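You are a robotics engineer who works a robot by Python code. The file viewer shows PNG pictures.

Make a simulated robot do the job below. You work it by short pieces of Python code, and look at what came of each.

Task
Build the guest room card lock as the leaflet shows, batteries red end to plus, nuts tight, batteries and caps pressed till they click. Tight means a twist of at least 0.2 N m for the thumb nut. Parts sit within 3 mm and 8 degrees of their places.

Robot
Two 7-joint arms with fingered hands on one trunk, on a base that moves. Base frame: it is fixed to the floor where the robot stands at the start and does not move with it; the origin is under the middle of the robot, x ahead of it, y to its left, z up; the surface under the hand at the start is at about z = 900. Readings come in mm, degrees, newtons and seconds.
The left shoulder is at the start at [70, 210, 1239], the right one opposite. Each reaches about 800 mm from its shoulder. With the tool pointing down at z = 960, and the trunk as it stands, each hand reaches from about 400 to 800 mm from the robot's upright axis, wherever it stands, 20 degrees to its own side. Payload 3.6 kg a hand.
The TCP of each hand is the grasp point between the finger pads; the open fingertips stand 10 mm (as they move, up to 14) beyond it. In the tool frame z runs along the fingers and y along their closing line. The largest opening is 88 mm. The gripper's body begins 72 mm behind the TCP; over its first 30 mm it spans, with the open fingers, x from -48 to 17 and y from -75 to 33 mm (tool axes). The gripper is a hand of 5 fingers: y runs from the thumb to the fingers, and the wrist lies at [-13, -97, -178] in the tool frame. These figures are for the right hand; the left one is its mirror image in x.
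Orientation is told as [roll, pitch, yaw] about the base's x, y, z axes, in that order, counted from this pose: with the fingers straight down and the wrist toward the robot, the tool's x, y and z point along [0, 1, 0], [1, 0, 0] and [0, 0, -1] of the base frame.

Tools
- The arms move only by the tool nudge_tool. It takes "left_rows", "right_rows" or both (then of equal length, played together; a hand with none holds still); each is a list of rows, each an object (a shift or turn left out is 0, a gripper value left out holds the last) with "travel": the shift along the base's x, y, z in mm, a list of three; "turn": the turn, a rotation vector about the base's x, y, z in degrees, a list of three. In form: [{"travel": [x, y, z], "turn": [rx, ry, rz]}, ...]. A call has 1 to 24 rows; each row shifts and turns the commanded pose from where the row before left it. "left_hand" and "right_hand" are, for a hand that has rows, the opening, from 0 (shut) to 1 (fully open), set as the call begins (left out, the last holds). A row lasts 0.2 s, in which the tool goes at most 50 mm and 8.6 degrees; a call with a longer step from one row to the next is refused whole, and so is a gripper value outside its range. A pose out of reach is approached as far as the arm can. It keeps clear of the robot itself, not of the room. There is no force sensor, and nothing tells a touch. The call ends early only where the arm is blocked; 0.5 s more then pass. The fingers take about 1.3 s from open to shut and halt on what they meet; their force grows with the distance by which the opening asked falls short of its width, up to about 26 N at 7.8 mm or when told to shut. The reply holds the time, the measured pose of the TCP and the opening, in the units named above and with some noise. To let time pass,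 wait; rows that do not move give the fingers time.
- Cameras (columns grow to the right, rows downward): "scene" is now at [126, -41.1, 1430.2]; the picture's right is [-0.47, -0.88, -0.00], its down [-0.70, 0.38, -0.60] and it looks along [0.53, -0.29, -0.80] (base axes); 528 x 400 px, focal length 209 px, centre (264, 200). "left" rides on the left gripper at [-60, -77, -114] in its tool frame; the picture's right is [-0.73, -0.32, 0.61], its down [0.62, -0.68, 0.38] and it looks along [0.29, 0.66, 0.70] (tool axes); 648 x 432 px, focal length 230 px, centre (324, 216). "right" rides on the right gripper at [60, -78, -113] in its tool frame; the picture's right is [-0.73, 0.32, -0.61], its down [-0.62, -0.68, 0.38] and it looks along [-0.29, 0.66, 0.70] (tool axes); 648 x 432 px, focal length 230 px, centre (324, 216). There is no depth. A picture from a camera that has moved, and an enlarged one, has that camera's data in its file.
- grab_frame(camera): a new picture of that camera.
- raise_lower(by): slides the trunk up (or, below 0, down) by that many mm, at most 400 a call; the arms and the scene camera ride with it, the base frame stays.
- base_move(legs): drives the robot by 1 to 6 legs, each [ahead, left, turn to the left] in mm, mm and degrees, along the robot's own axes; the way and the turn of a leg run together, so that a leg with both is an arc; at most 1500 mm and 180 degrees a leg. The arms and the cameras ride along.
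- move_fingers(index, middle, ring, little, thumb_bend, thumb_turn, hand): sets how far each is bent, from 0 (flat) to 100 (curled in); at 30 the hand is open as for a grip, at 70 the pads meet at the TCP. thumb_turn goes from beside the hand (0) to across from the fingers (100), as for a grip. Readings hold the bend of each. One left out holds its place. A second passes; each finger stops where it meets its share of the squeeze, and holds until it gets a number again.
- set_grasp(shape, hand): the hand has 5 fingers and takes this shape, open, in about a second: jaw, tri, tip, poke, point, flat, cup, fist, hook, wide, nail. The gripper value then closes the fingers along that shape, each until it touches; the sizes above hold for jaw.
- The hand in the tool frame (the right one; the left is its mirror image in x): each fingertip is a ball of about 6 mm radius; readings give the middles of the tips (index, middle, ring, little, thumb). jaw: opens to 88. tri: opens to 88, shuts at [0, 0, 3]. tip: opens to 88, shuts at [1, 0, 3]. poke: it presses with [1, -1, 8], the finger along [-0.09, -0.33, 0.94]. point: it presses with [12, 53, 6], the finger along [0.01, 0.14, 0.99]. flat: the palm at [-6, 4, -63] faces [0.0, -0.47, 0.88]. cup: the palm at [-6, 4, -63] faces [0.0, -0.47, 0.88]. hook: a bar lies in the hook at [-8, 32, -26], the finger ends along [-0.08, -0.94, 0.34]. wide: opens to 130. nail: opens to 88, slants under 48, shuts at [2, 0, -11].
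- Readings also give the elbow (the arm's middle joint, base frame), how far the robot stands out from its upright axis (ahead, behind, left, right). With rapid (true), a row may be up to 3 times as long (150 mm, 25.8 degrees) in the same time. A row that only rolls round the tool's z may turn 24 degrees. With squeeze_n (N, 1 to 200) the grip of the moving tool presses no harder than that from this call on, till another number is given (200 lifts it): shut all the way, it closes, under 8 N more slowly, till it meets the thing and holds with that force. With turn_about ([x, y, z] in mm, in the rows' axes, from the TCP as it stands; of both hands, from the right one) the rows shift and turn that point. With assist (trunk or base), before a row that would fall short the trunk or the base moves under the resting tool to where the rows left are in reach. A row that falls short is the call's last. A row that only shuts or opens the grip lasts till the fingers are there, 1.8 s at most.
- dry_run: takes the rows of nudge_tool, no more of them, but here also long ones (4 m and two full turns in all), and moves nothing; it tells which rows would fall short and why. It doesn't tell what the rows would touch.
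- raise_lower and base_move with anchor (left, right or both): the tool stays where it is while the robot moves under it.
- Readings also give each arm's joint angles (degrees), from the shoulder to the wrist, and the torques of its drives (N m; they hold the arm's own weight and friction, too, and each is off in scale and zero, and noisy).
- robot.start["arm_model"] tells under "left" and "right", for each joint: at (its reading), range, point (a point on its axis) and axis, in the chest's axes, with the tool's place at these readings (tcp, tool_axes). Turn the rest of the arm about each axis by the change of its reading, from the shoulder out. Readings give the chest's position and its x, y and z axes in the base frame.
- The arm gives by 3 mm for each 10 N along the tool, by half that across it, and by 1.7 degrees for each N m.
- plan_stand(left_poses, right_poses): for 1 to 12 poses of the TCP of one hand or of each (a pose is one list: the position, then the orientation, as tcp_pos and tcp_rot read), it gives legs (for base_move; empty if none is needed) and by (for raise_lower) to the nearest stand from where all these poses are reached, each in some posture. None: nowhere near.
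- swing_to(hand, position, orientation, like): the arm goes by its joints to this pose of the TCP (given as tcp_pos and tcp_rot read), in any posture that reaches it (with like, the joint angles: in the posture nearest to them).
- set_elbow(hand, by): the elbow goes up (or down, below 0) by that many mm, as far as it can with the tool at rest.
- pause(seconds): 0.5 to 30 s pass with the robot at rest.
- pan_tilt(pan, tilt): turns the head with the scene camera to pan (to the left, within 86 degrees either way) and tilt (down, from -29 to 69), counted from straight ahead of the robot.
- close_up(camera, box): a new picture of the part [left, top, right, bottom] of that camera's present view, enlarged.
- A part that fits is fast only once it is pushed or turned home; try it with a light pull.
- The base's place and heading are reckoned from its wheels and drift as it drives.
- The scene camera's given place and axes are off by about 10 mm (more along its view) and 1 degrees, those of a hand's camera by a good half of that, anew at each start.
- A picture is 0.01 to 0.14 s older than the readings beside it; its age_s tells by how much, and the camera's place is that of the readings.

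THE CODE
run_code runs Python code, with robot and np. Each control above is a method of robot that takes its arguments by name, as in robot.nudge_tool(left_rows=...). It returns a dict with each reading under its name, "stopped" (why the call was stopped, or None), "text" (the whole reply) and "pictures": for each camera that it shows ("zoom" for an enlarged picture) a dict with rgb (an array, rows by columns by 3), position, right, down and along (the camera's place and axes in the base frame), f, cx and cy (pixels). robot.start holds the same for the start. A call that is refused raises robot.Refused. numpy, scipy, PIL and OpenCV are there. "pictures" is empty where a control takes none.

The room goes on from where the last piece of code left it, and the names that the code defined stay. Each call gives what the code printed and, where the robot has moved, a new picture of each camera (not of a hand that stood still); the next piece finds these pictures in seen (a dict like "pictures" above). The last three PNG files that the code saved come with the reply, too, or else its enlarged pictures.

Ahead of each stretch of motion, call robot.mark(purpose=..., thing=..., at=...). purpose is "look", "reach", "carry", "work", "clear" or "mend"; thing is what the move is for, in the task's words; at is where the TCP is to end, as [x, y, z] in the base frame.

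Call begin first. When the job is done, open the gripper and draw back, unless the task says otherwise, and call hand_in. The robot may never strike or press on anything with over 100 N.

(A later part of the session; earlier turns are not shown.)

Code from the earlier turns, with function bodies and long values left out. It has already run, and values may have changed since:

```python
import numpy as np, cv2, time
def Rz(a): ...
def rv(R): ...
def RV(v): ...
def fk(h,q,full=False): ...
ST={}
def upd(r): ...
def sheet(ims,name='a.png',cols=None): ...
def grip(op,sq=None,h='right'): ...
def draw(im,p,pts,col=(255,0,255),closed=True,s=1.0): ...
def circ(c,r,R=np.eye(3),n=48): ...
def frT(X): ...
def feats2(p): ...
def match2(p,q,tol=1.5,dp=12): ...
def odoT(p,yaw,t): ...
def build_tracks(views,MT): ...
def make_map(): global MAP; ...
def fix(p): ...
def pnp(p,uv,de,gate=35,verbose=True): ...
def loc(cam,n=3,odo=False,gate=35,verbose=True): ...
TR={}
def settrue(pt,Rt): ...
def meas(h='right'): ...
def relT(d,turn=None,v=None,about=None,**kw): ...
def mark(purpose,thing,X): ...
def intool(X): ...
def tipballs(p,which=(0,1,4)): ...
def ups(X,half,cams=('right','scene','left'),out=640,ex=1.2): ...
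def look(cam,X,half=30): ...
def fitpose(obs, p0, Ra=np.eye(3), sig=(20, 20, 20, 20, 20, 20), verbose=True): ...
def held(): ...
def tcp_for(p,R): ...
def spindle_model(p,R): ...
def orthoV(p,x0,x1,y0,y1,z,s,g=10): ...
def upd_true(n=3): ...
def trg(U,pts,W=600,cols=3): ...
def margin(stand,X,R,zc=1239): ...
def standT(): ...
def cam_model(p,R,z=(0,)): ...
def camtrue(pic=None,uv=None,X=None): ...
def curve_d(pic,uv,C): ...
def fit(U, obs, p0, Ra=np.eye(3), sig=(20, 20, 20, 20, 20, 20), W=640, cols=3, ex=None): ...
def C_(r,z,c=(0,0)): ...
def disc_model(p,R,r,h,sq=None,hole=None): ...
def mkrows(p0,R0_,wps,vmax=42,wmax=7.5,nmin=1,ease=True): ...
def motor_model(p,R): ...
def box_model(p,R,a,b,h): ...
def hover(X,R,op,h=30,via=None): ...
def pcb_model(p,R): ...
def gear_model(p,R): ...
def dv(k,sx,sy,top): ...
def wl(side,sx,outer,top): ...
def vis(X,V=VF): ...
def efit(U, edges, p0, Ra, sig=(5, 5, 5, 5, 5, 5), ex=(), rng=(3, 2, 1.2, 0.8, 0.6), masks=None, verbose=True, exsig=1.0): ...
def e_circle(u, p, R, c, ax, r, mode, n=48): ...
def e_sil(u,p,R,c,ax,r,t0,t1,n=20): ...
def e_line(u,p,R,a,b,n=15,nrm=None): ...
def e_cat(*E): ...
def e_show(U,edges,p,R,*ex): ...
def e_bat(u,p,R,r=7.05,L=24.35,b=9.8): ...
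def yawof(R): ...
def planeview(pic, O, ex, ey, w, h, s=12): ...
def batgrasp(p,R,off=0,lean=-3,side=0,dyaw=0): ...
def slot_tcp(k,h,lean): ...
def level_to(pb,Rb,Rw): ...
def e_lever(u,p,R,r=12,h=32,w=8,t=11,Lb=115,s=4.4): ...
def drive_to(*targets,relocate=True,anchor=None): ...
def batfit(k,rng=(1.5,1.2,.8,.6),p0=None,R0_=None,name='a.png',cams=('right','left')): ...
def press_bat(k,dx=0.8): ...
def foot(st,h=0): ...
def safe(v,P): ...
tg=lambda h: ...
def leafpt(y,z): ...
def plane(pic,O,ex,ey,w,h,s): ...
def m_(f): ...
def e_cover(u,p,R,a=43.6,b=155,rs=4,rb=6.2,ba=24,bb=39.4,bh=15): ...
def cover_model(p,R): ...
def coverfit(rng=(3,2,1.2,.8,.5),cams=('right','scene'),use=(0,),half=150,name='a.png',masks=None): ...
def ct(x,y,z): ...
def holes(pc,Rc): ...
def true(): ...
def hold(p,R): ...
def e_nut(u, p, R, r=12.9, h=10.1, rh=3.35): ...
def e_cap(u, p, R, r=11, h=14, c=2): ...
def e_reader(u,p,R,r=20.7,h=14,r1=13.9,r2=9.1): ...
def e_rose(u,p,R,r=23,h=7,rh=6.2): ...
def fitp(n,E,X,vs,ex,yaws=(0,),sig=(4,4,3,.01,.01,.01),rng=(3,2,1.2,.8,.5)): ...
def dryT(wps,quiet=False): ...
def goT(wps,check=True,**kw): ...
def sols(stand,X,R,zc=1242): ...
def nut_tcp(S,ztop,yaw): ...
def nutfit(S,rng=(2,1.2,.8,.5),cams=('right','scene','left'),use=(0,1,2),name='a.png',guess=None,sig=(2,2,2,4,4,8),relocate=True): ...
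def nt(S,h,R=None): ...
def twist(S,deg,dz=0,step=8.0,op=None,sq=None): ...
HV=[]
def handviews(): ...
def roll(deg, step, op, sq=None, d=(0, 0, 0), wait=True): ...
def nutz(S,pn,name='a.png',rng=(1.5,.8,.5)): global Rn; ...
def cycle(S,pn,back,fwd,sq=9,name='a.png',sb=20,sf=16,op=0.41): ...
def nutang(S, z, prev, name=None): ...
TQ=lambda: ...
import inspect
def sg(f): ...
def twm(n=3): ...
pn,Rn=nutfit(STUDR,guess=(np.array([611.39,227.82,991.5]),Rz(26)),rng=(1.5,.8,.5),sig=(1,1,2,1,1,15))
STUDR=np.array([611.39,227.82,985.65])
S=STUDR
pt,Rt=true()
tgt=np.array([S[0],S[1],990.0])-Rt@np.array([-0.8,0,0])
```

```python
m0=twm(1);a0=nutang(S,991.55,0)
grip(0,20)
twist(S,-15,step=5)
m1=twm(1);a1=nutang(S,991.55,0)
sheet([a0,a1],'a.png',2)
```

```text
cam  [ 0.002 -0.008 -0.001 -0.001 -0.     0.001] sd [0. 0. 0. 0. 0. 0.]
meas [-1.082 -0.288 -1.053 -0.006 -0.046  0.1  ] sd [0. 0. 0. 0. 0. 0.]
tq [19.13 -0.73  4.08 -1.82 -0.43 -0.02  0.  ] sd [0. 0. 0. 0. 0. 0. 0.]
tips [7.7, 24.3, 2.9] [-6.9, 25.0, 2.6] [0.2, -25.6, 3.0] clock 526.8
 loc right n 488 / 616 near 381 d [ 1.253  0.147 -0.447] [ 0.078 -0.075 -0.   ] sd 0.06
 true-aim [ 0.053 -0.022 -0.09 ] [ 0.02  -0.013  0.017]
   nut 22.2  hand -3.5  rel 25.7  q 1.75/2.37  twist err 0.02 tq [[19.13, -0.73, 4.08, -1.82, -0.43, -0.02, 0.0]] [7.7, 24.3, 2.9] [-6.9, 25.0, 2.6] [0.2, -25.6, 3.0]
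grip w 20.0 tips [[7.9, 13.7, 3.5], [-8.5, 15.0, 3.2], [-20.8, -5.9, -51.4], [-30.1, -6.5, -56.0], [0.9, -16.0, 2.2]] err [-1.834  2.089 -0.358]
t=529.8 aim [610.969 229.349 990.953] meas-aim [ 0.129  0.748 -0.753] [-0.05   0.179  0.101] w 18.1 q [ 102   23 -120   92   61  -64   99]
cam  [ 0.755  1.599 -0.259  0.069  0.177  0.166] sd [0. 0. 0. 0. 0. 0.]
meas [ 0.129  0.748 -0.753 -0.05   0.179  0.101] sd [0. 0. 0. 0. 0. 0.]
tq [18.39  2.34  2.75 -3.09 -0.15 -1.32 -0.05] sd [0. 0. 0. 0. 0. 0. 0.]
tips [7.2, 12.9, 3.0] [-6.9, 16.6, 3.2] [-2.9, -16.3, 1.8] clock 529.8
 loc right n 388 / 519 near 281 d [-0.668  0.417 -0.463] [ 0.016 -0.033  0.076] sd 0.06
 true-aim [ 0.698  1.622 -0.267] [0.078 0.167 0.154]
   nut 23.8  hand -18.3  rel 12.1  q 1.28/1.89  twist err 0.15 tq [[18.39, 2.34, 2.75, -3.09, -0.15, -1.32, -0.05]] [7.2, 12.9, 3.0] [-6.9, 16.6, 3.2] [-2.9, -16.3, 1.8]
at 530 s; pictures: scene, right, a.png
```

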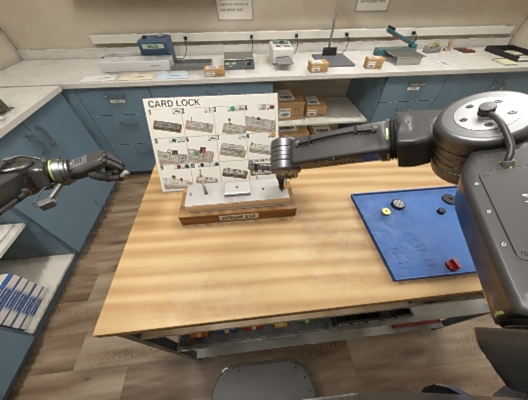

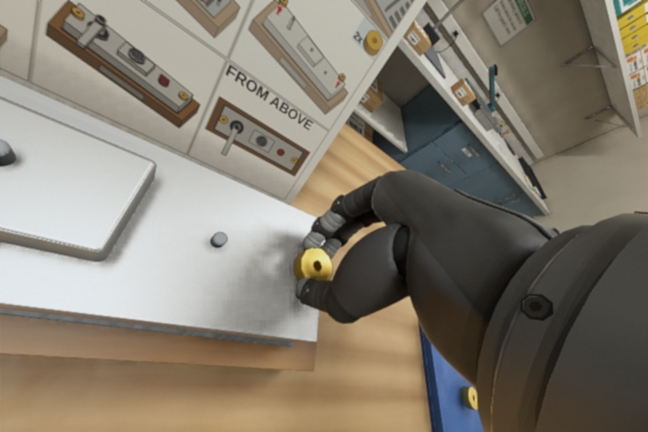

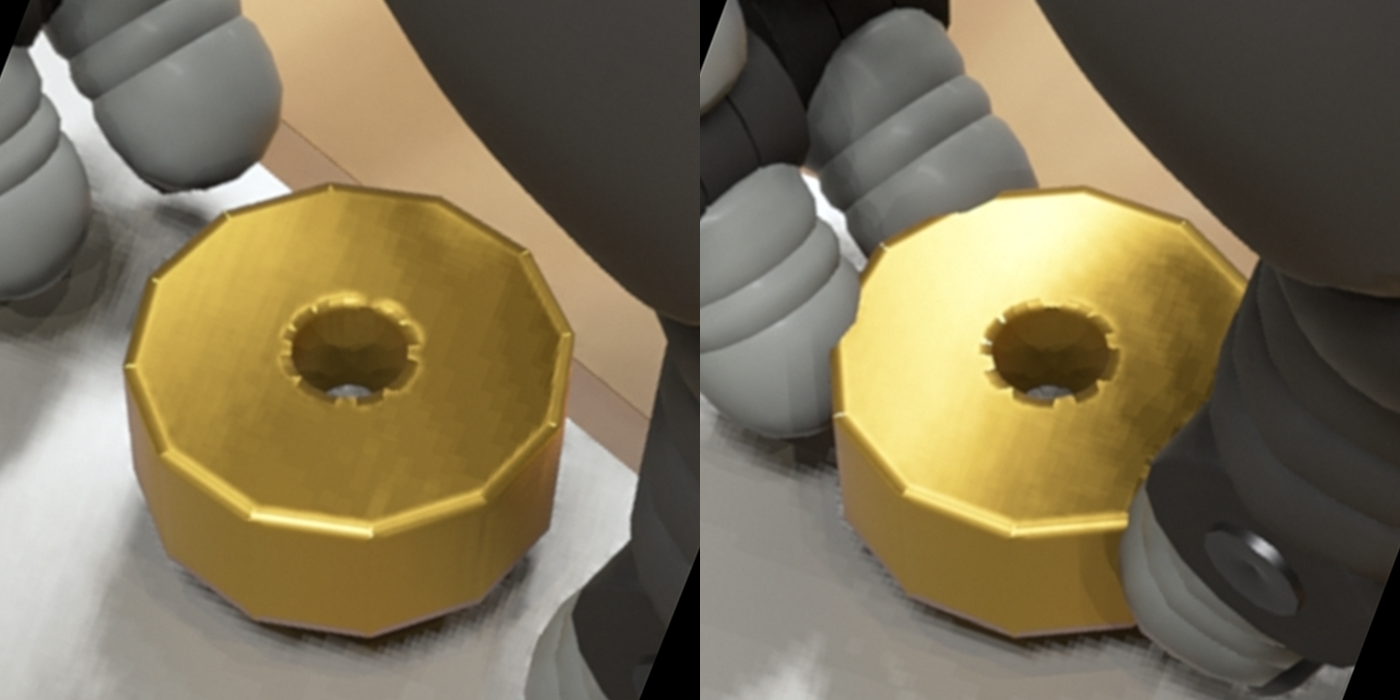

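```python
def twistT(deg,cy=-16,cx=0,step=4):
    p,R=true();c=p+R@np.array([cx,cy,0.]);return twist(c,deg,step=step)
twistT(-7)
m2=twm(1);a2=nutang(S,991.55,0)
sheet([a1,a2],'a.png',2)
```

```text
t=530.6 aim [610.238 227.538 990.953] meas-aim [ 0.411  1.129 -0.553] [0.105 0.231 0.4  ] w 17.9 q [ 102   21 -120   90   62  -69  104]
cam  [ 1.325  2.006 -0.584  0.04   0.243  0.691] sd [0. 0. 0. 0. 0. 0.]
meas [ 0.411  1.129 -0.553  0.105  0.231  0.4  ] sd [0. 0. 0. 0. 0. 0.]
tq [17.35  2.63  2.48 -2.96 -0.24 -1.19  0.  ] sd [0. 0. 0. 0. 0. 0. 0.]
tips [7.2, 12.9, 3.0] [-6.7, 14.7, 3.2] [-2.2, -15.4, 2.2] clock 530.6
 loc right n 303 / 432 near 248 d [-1.233  0.102 -1.045] [ 0.077 -0.011  0.228] sd 0.07
 true-aim [ 1.337  2.014 -0.617] [0.038 0.236 0.682]
   nut 23.2  hand -24.8  rel 18.1  q 1.07/2.04  twist err 0.68 tq [[17.35, 2.63, 2.48, -2.96, -0.24, -1.19, 0.0]] [7.2, 12.9, 3.0] [-6.7, 14.7, 3.2] [-2.2, -15.4, 2.2]
at 531 s; pictures: scene, right, a.png
```

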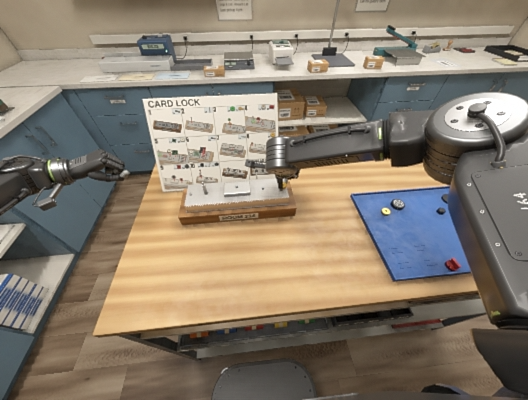

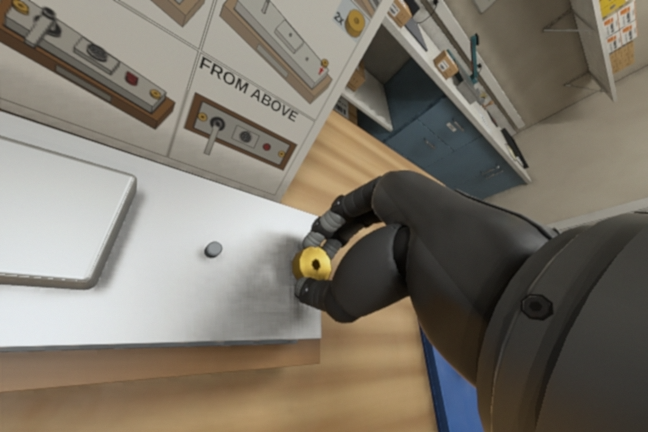

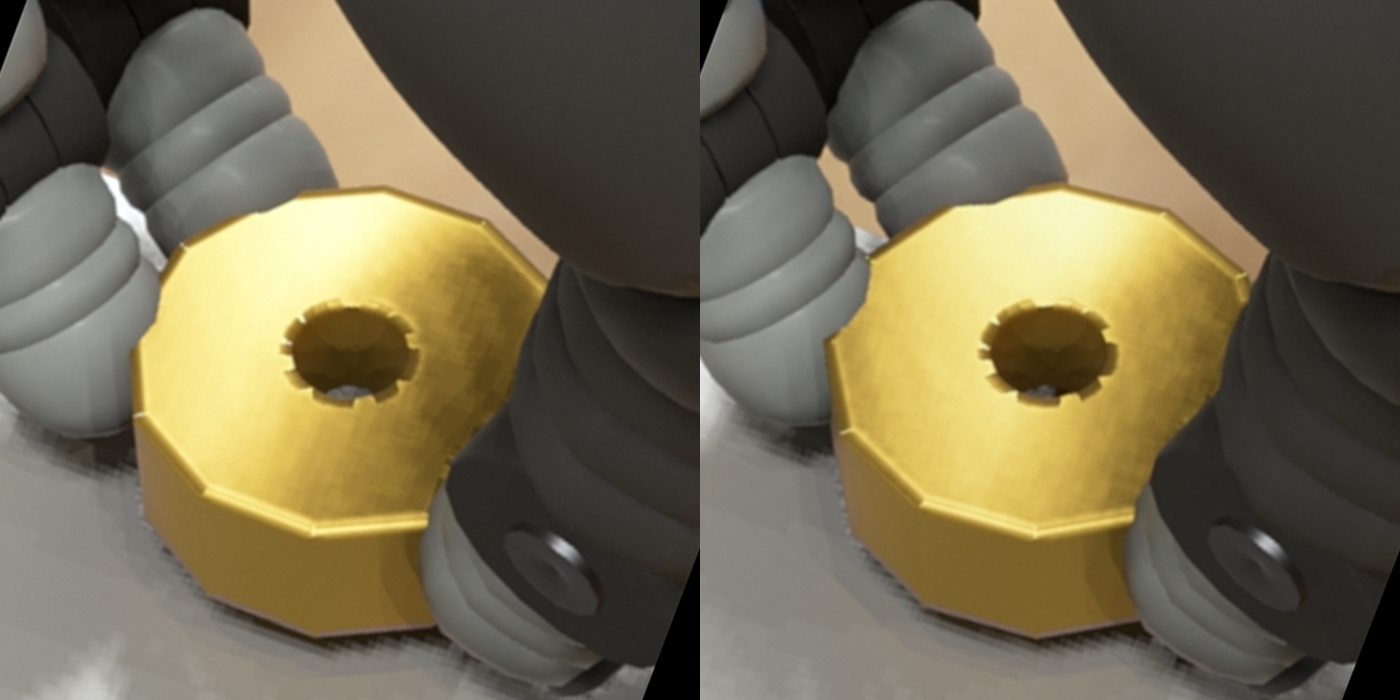

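```python
grip(0.42)
m3=twm(1);a3=nutang(S,991.55,0)
print('springback',m2[0]-m3[0],m2[1]-m3[1],m2[2]-m3[2],m2[3]-m3[3])
sheet([a2,a3],'a.png',2)
```

```text
grip w 37.2 tips [[7.5, 25.6, 2.7], [-7.4, 24.0, 1.9], [-21.7, -6.3, -46.8], [-30.0, -7.6, -52.5], [0.1, -25.9, 1.7]] err [-1.656  1.529 -1.458]
cam  [ 1.284  0.26  -1.209 -0.029  0.26   0.197] sd [0. 0. 0. 0. 0. 0.]
meas [-0.45  -0.341 -2.453  0.015  0.274  0.301] sd [0. 0. 0. 0. 0. 0.]
tq [19.54  0.19  3.75 -2.02 -0.49 -0.15  0.  ] sd [0. 0. 0. 0. 0. 0. 0.]
tips [7.5, 25.6, 2.7] [-7.4, 24.0, 1.9] [0.1, -25.9, 1.7] clock 532.3
 loc right n 286 / 397 near 236 d [-0.689  0.814  0.731] [-0.141 -0.055 -0.067] sd 0.07
 true-aim [ 1.307  0.265 -1.272] [-0.018  0.245  0.195]
   nut 23.2  hand -25.3  rel 18.5  q 1.31/2.14  twist err 0.20 tq [[19.54, 0.19, 3.75, -2.02, -0.49, -0.15, 0.0]] [7.5, 25.6, 2.7] [-7.4, 24.0, 1.9] [0.1, -25.9, 1.7]
springback [ 0.041  1.747  0.625  0.069 -0.017  0.494] [ 0.86   1.47   1.9    0.09  -0.043  0.1  ] [-2.19  2.44 -1.27 -0.94  0.25 -1.04  0.  ] [ 0.   0.   0.1  0.   0.   0.2 -0.2]
at 532 s; pictures: scene, right, a.png
```

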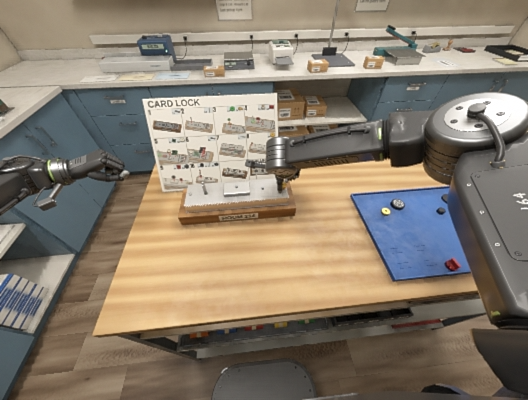

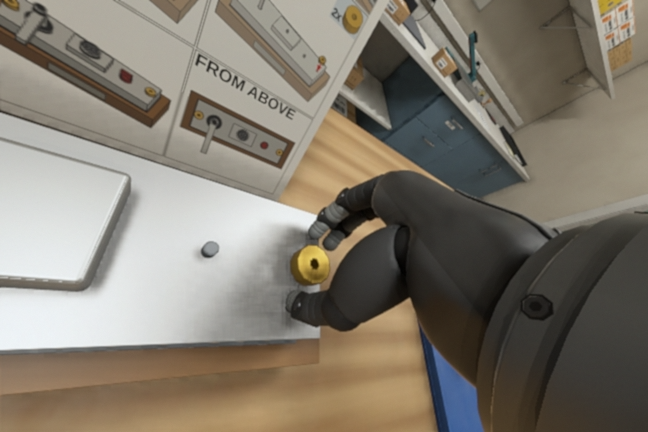

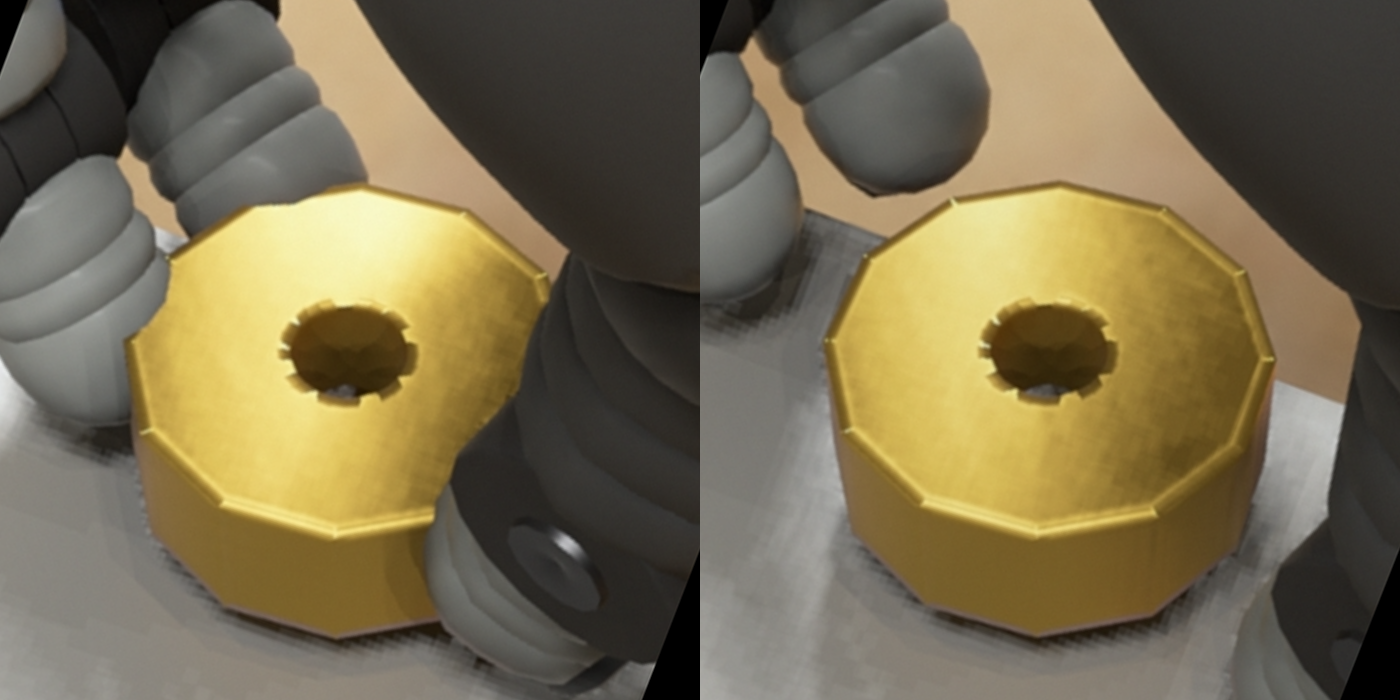

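```python
print(sg(fk))
am=robot.start['arm_model']['right']
def jac(q):
    Rr=np.eye(3);t=np.zeros(3);A=[];P=[]
    for i in range(7):
        a=Rr@np.array(am['axis'][i]);p=Rr@np.array(am['point'][i])+t;A.append(a);P.append(p)
        Q_=RV(a/np.linalg.norm(a)*(q[i]-am['at'][i]));Rr=Q_@Rr;t=Q_@(t-p)+p
    x=Rr@np.array(am['tcp'])+t
    return np.array([np.r_[np.cross(a,(x-p)/1000),a] for a,p in zip(A,P)])
def wrench(ma,mb):
    J=jac(ma[3]);dt=ma[2]-mb[2];W=np.array([1,1,1,1,5,5,10.])
    for cols in ([0,1,2,5],[0,1,2,3,4,5]):
        w=np.linalg.lstsq(J[:,cols]*W[:,None],dt*W,rcond=None)[0];print(w,'res',dt-J[:,cols]@w)
wrench(m2,m3)
```

```text
fk(h,q,full=False)
[-0.732 -4.598 -2.493 -0.186] res [-0.681  0.237  1.055 -0.305 -0.005 -0.03  -0.009]
[ 1.007 -3.748 -2.74  -0.158  0.309 -0.315] res [-0.676  0.361  1.007  0.    -0.023 -0.027 -0.004]
at 532 s; pictures: none, as the robot has not moved
```

```python
def tq(name=None,z=991.55,S_=None,base=-0.10):
    S_=S if S_ is None else S_
    keep=dict(TR);pa,Ra=true();loc('right',3,verbose=False);p,R=true();pm,Rm=meas()
    d=rv(R@Rm.T);nin=R.T@(np.r_[S_[:2],z]-p);TR.update(keep)
    print('  cam-meas rot',d,'T~%.2f'%((d[2]-base)/1.7),'cam-aim',p-pa,rv(R@Ra.T),'nut in tool',nin)
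    return nutang(S_,z,0)
upd_true(3)
pt,Rt=true();R1=Rz(40)@Rt;tgt=np.array([S[0],S[1],990.0])-R1@np.array([-1.5,0,0])
roll(40,16,0.42,d=(tgt-pt)*0.8,wait=False)
upd_true(3);b0=tq()
```

```text
loc right n 283 / 438 near 203 d [-0.655  0.808  0.747] [-0.145 -0.048 -0.066] sd 0.06
 true-aim [ 1.328  0.251 -1.254] [-0.023  0.252  0.196]
t=533.8 yaw 15 meas-aim [ 0.299 -0.99   0.663] [ 0.216 -0.192 -0.296] w 37.2 q [ 103   31 -122   94   63  -42   66]
 loc right n 651 / 839 near 478 d [-0.479 -0.659  0.302] [-0.039  0.057 -0.236] sd 0.04
 true-aim [-0.151 -0.281  0.468] [ 0.06  -0.331 -0.483]
  cam-meas rot [-0.159 -0.138 -0.189] T~-0.05 cam-aim [0.01  0.006 0.004] [-0.003  0.    -0.002] nut in tool [-0.956  0.182 -1.14 ]
 loc right n 641 / 782 near 551 d [-0.45  -0.627  0.315] [-0.047  0.06  -0.238] sd 0.06
 true-aim [0.021 0.013 0.014] [-0.008  0.003 -0.002]
   nut 22.8  hand 14.2  rel 8.5  q 1.04/1.84  twist err -0.00 tq [[18.26, 0.08, 3.99, -1.81, -0.23, 0.22, -0.01]] [7.5, 25.6, 2.7] [-7.4, 24.0, 1.9] [0.1, -25.9, 1.7]
at 534 s; pictures: scene, right, 3863_zoom.png, 3864_zoom.png, 3867_zoom.png
```

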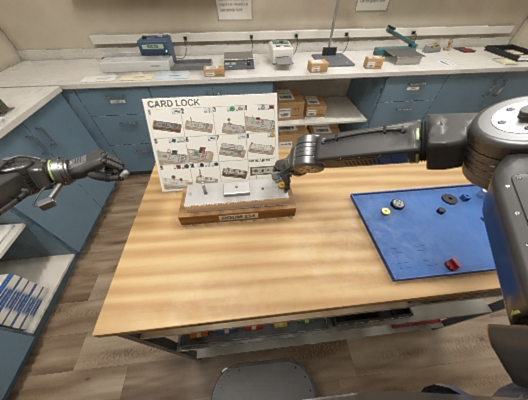

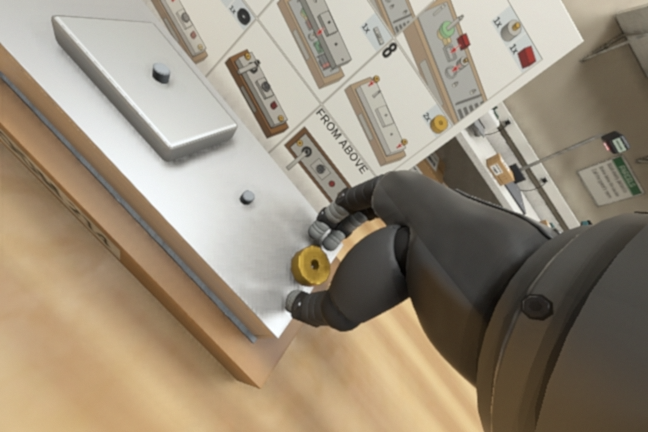

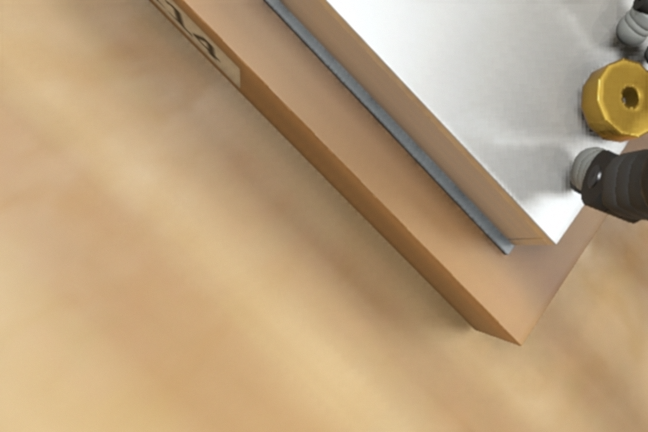

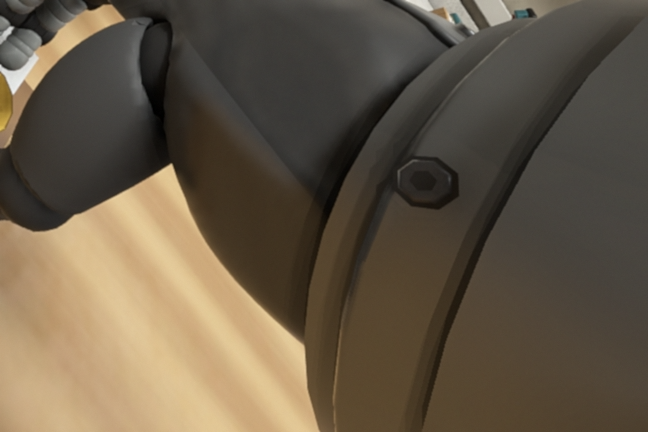

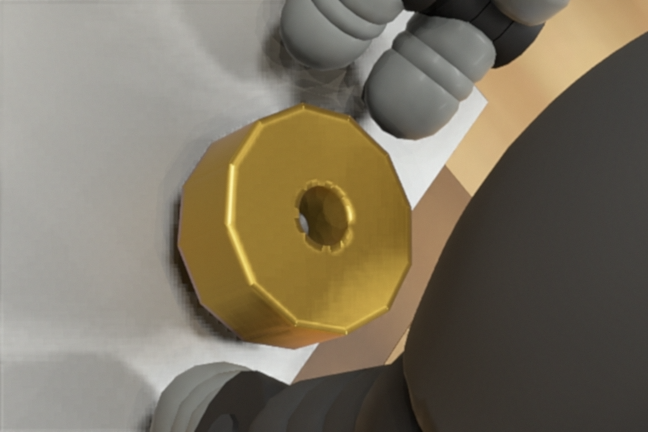

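```python
grip(0,20)
twistT(-24,cy=-5,cx=-1,step=6)
b1=tq();sheet([b0,b1],'a.png',2)
```

```text
grip w 17.0 tips [[7.7, 13.0, 2.6], [-7.2, 15.4, 3.8], [-21.0, -6.0, -50.2], [-29.4, -6.1, -57.3], [0.8, -15.8, 2.1]] err [-0.23   0.263  0.103]
t=537.1 aim [611.466 226.632 990.405] meas-aim [-0.456  3.116 -1.105] [0.297 0.047 0.487] w 15.9 q [ 102   26 -121   94   59  -58   92]
  cam-meas rot [0.118 0.01  0.033] T~0.08 cam-aim [-0.469  3.29  -0.429] [0.415 0.056 0.52 ] nut in tool [-2.004  0.723 -1.587]
 loc right n 460 / 609 near 347 d [-0.681 -0.989  0.028] [0.048 0.02  0.013] sd 0.05
 true-aim [-0.435  3.29  -0.456] [0.418 0.055 0.526]
   nut 21.8  hand -9.2  rel 1.0  q 1.68/2.03  twist err 0.53 tq [[19.36, 2.94, 2.91, -5.03, -0.79, -1.35, 0.03]] [8.7, 12.4, 2.7] [-7.2, 15.4, 3.8] [-5.6, -14.6, 2.5]
at 537 s; pictures: scene, right, a.png
```

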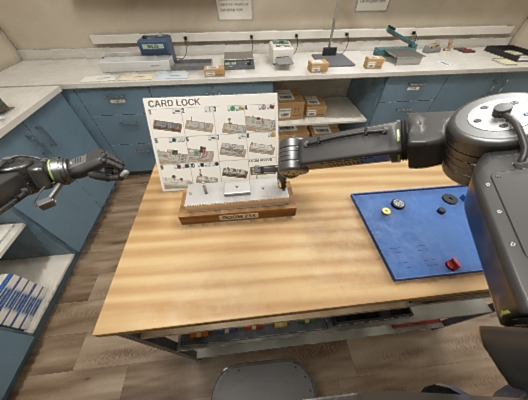

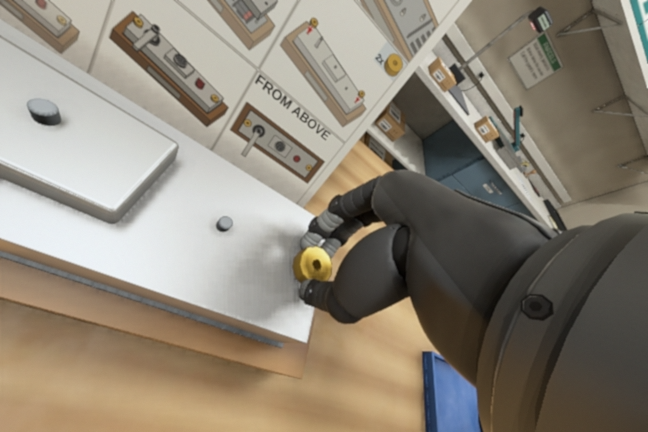

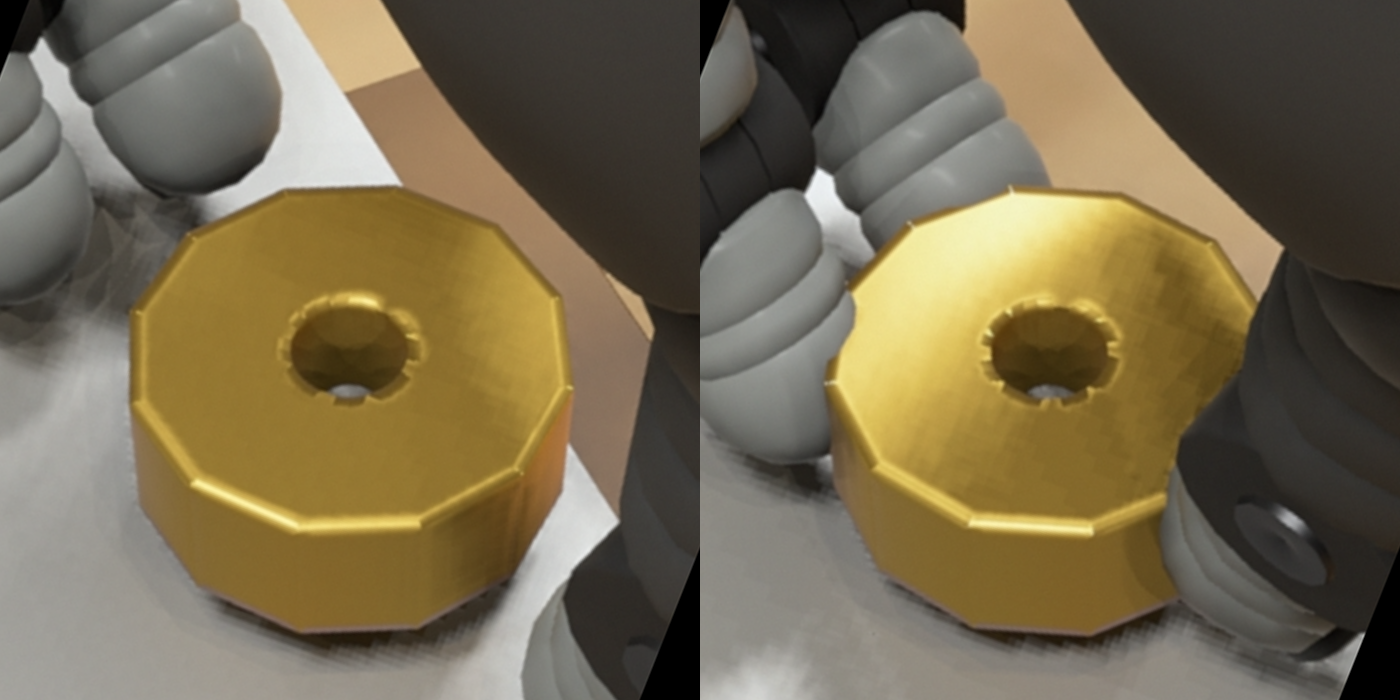

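```python
for k in range(3):
    r=robot.grab_frame(camera='right');p=r['pictures']['right'];print(list(r.keys()),np.round(p['position'],4),np.round(p['right'],5),p['age_s'])
print(r['text'][:600])
r=robot.dry_run(right_rows=[{'travel':[0,0,1]}]);print(list(r.keys()),r['text'][:400])
print(ST['right_tcp_pos'],ST['right_tcp_rot'],ST['right_bend'],ST['right_joint angles'])
```

```text
['stopped', 'text', 'taken', 'pictures'] [ 670.8  147.3 1104.2] [-0.065 -0.795  0.603] 0.07
['stopped', 'text', 'taken', 'pictures'] [ 670.8  147.3 1104.2] [-0.065 -0.795  0.603] 0.07
['stopped', 'text', 'taken', 'pictures'] [ 670.8  147.3 1104.2] [-0.065 -0.795  0.603] 0.07
taken
['stopped', 'text', 'every row is in reach', 'right fingertips at the last pose, as now bent (base frame)', 'pictures'] every row is in reach
right fingertips at the last pose, as now bent (base frame): [[723.0, 57.0, 988.0], [718.0, 41.0, 988.0], [693.0, 39.0, 1046.0], [689.0, 30.0, 1050.0], [692.0, 57.0, 989.0]]
[709.2, 58.0, 989.3] [0.2, 0.1, -28.7] [65.0, 62.0, 100.0, 100.0, 60.0, 100.0] [102.5, 25.9, -120.8, 93.6, 59.0, -58.3, 91.8]
at 537 s; pictures: scene
```

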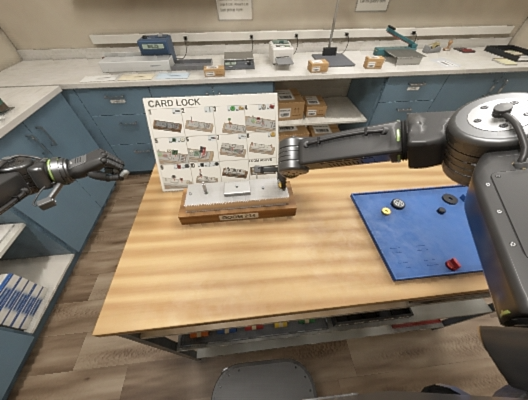

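```python
def camaim():
    keep=dict(TR);pa,Ra=true();loc('right',3,verbose=False);p,R=true();TR.update(keep);return np.r_[p-pa,rv(R@Ra.T)],np.array(ST['right_joint torques'])
c1=camaim()
r=upd(robot.move_fingers(thumb_turn=94,hand='right'));print(r['stopped'],ST['right_bend'],ST['right_fingertips'])
c2=camaim();print(c1,c2)
b2=tq();sheet([b1,b2],'a.png',2)
```

```text
None [67.0, 66.0, 100.0, 100.0, 74.0, 94.0] [[6.2, 10.0, 2.7], [-6.7, 12.3, 2.0], [-20.8, -4.3, -55.1], [-31.4, -5.1, -58.9], [13.2, 5.9, -4.9]]
(array([-0.473,  3.297, -0.412,  0.41 ,  0.061,  0.519]), array([19.36,  2.94,  2.91, -5.03, -0.79, -1.35,  0.03])) (array([ 2.337,  3.208, -0.013,  0.417,  0.019,  0.258]), array([17.63,  2.98,  2.38, -0.55,  0.56, -1.44, -0.18]))
  cam-meas rot [ 0.02  -0.01  -0.128] T~-0.02 cam-aim [ 2.325  3.203 -0.004] [0.415 0.02  0.259] nut in tool [-2.378 -2.037 -1.159]
 loc right n 461 / 586 near 357 d [-0.399  0.049 -0.045] [ 0.078  0.015 -0.059] sd 0.05
 true-aim [ 2.427  3.222 -0.086] [0.42  0.014 0.257]
   nut 17.5  hand -9.5  rel 27.0  q 1.31/1.58  twist err 0.26 tq [[17.63, 2.98, 2.38, -0.55, 0.56, -1.44, -0.18]] [6.2, 10.0, 2.7] [-6.7, 12.3, 2.0] [13.2, 5.9, -4.9]
at 539 s; pictures: scene, right, a.png
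```

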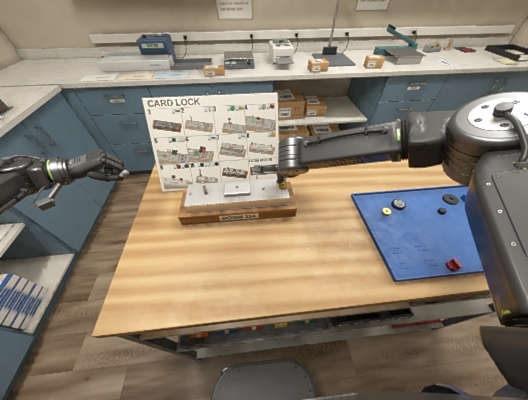

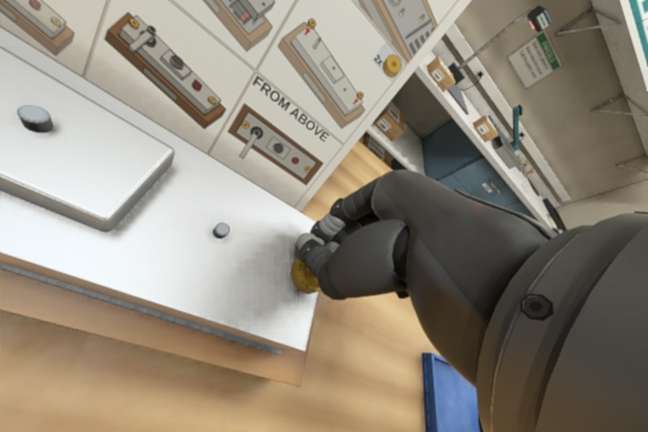

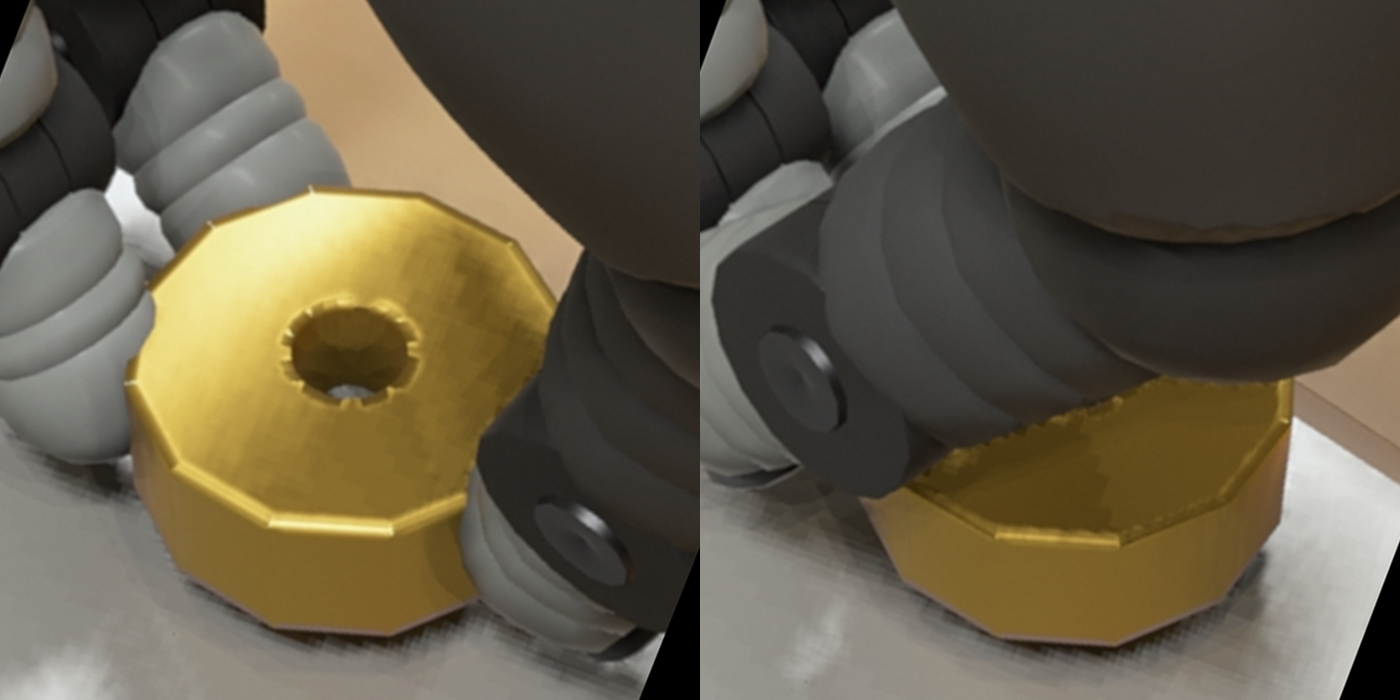

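```python
mark('mend','right thumb nut: free the thumb',true()[0])
r=upd(robot.move_fingers(thumb_turn=88,thumb_bend=50,index=52,middle=52,hand='right'));print(r['stopped'],ST['right_bend'],ST['right_fingertips'])
c3=camaim();print(c3, 'springback from c1',c1[0]-c3[0],'from c2',c2[0]-c3[0])
pn,Rn=nutfit(STUDR,guess=(np.array([611.39,227.82,991.5]),Rz(23)),rng=(2.5,1.5,.8,.5),sig=(2,2,2,1,1,15),name='b.png')
S=np.r_[pn[:2],985.65];b3=nutang(S,991.55,0);sheet([b1,b3],'a.png',2)
```

```text
None [51.0, 52.0, 100.0, 100.0, 51.0, 91.0] [[4.8, 26.8, 3.8], [-9.5, 25.8, 2.9], [-20.8, -4.3, -55.1], [-31.4, -5.1, -58.9], [14.1, -29.9, 2.9]]
(array([-0.601,  0.971,  0.034,  0.287,  0.148,  0.306]), array([18.49, -0.59,  3.89, -2.16, -0.45, -0.06, -0.02])) springback from c1 [ 0.127  2.326 -0.446  0.123 -0.088  0.213] from c2 [ 2.938  2.237 -0.047  0.129 -0.13  -0.048]
 loc right n 503 / 705 near 279 d [-0.301  0.021  0.572] [-0.108  0.041  0.049] sd 0.05
 true-aim [-0.599  0.975  0.038] [0.286 0.15  0.306]
efit [609.771 227.375 991.577] rx,ry,yaw [-0.036  0.48  19.786] ex [] sd [0.046 0.049 0.038 0.211 0.231 1.036] n 213 med 0.10
bottom-stud [-1.721 -0.491 -7.372] top over cover 13.93 tool [-0.406 -1.047 -1.132]
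 loc right n 459 / 606 near 334 d [-0.311  0.049  0.573] [-0.109  0.04   0.043] sd 0.05
 true-aim [-0.015  0.021  0.002] [-0.001 -0.001 -0.006]
   nut 21.0  hand -9.5  rel 0.5  q 1.81/2.10  twist err -0.01 tq [[18.49, -0.59, 3.89, -2.16, -0.45, -0.06, -0.02]] [4.8, 26.8, 3.8] [-9.5, 25.8, 2.9] [14.1, -29.9, 2.9]
at 540 s; pictures: scene, right, b.png, a.png
```

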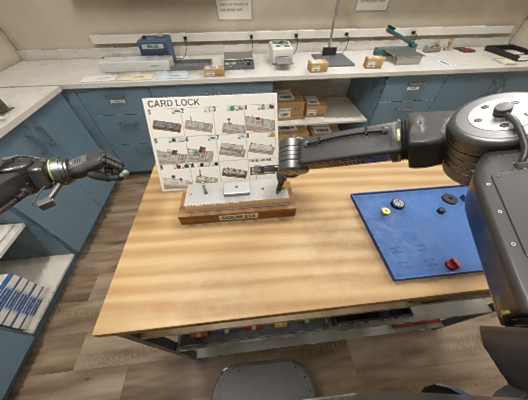

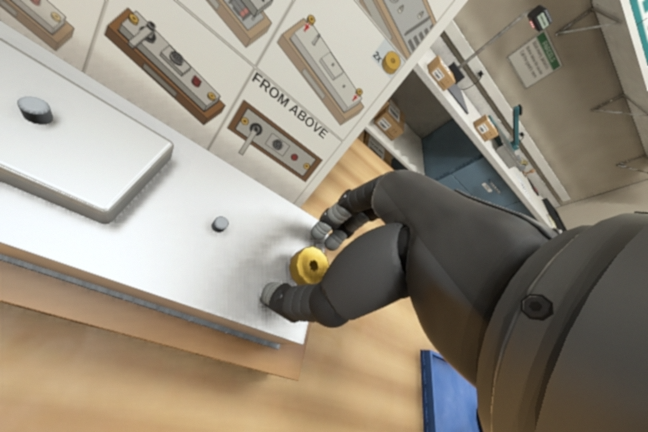

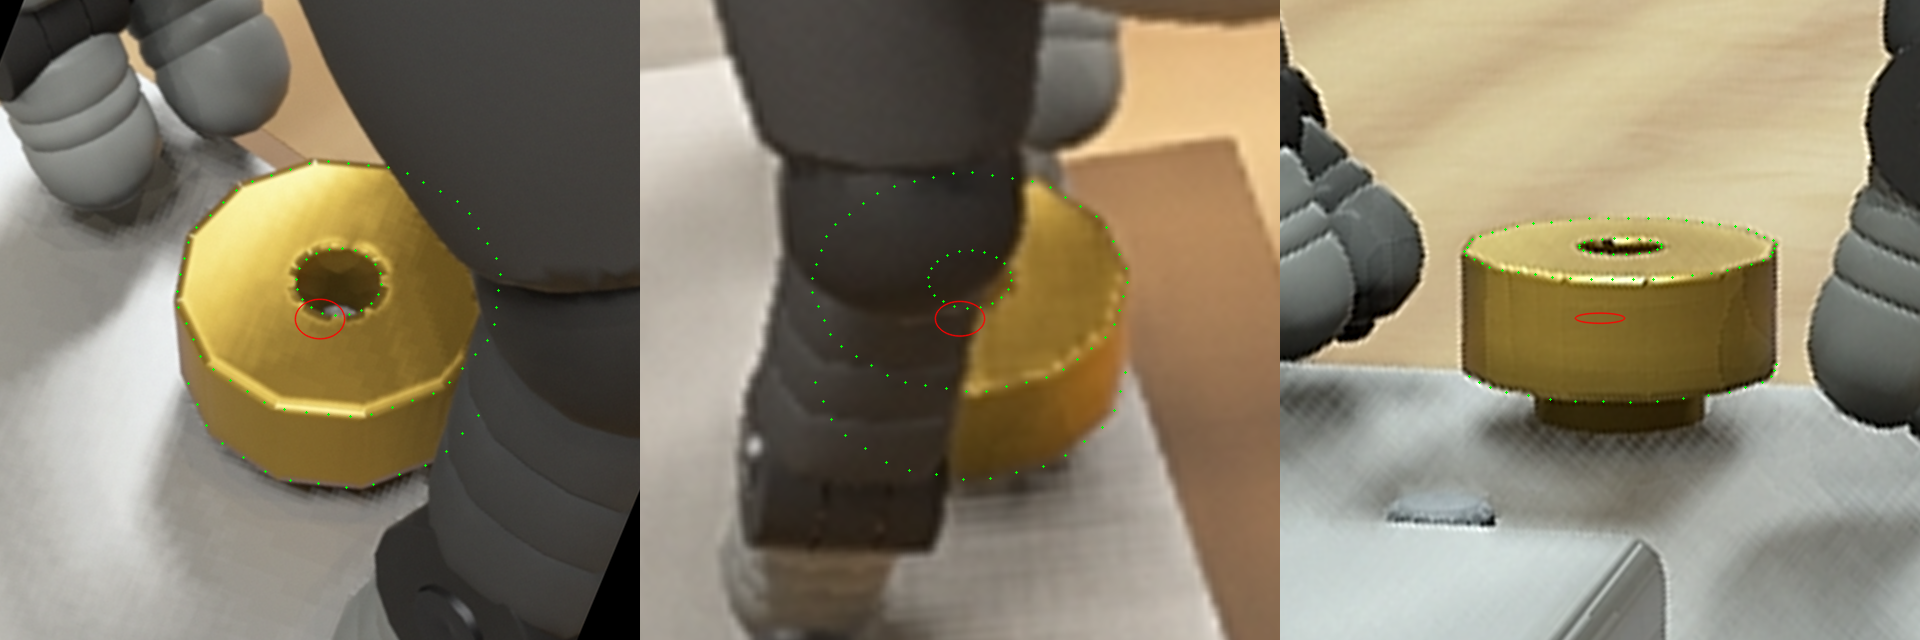

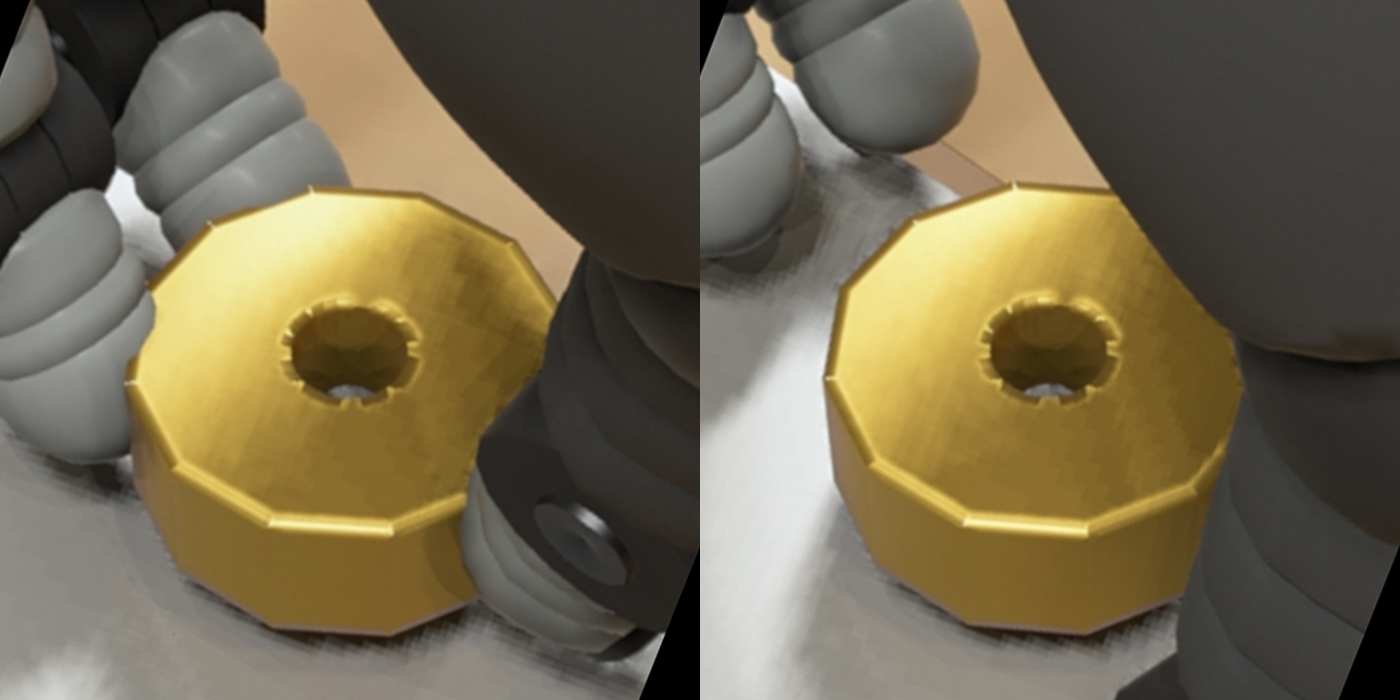

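```python
STUDR=S.copy();print(STUDR)
def spin_tool(phi,ztop=-34,d=47):
    c=np.array([-d*np.cos(np.radians(phi)),-d*np.sin(np.radians(phi)),0.])
    cv=[circ(c+[0,0,ztop],3),circ(c+[0,0,ztop+8],3),circ(c+[0,0,ztop+8],5.2),circ(c+[0,0,12],5.2)]
    for s in (np.array([1,0,0.]),np.array([0,1,0.]),np.array([-1,0,0.]),np.array([0,-1,0.])):
        cv.append(np.array([c+3*s+[0,0,ztop],c+3*s+[0,0,ztop+8],c+5.2*s+[0,0,ztop+8],c+5.2*s+[0,0,12]]))
    return cv
ims=[]
for i,phis in [(2,(96,)),(3,(0,-30)),(4,(96,)),(5,(0,-30))]:
    im=HV[i]['rgb'].copy()
    for ph,col in zip(phis,[(255,0,0),(0,255,255)]):
        for k,c in enumerate(spin_tool(ph)): draw(im,HV[i],c,col,closed=k<4)
    ims.append(im)
sheet(ims,'a.png',2)
```

```text
[609.771 227.375 985.65 ]
at 540 s; pictures: a.png
```

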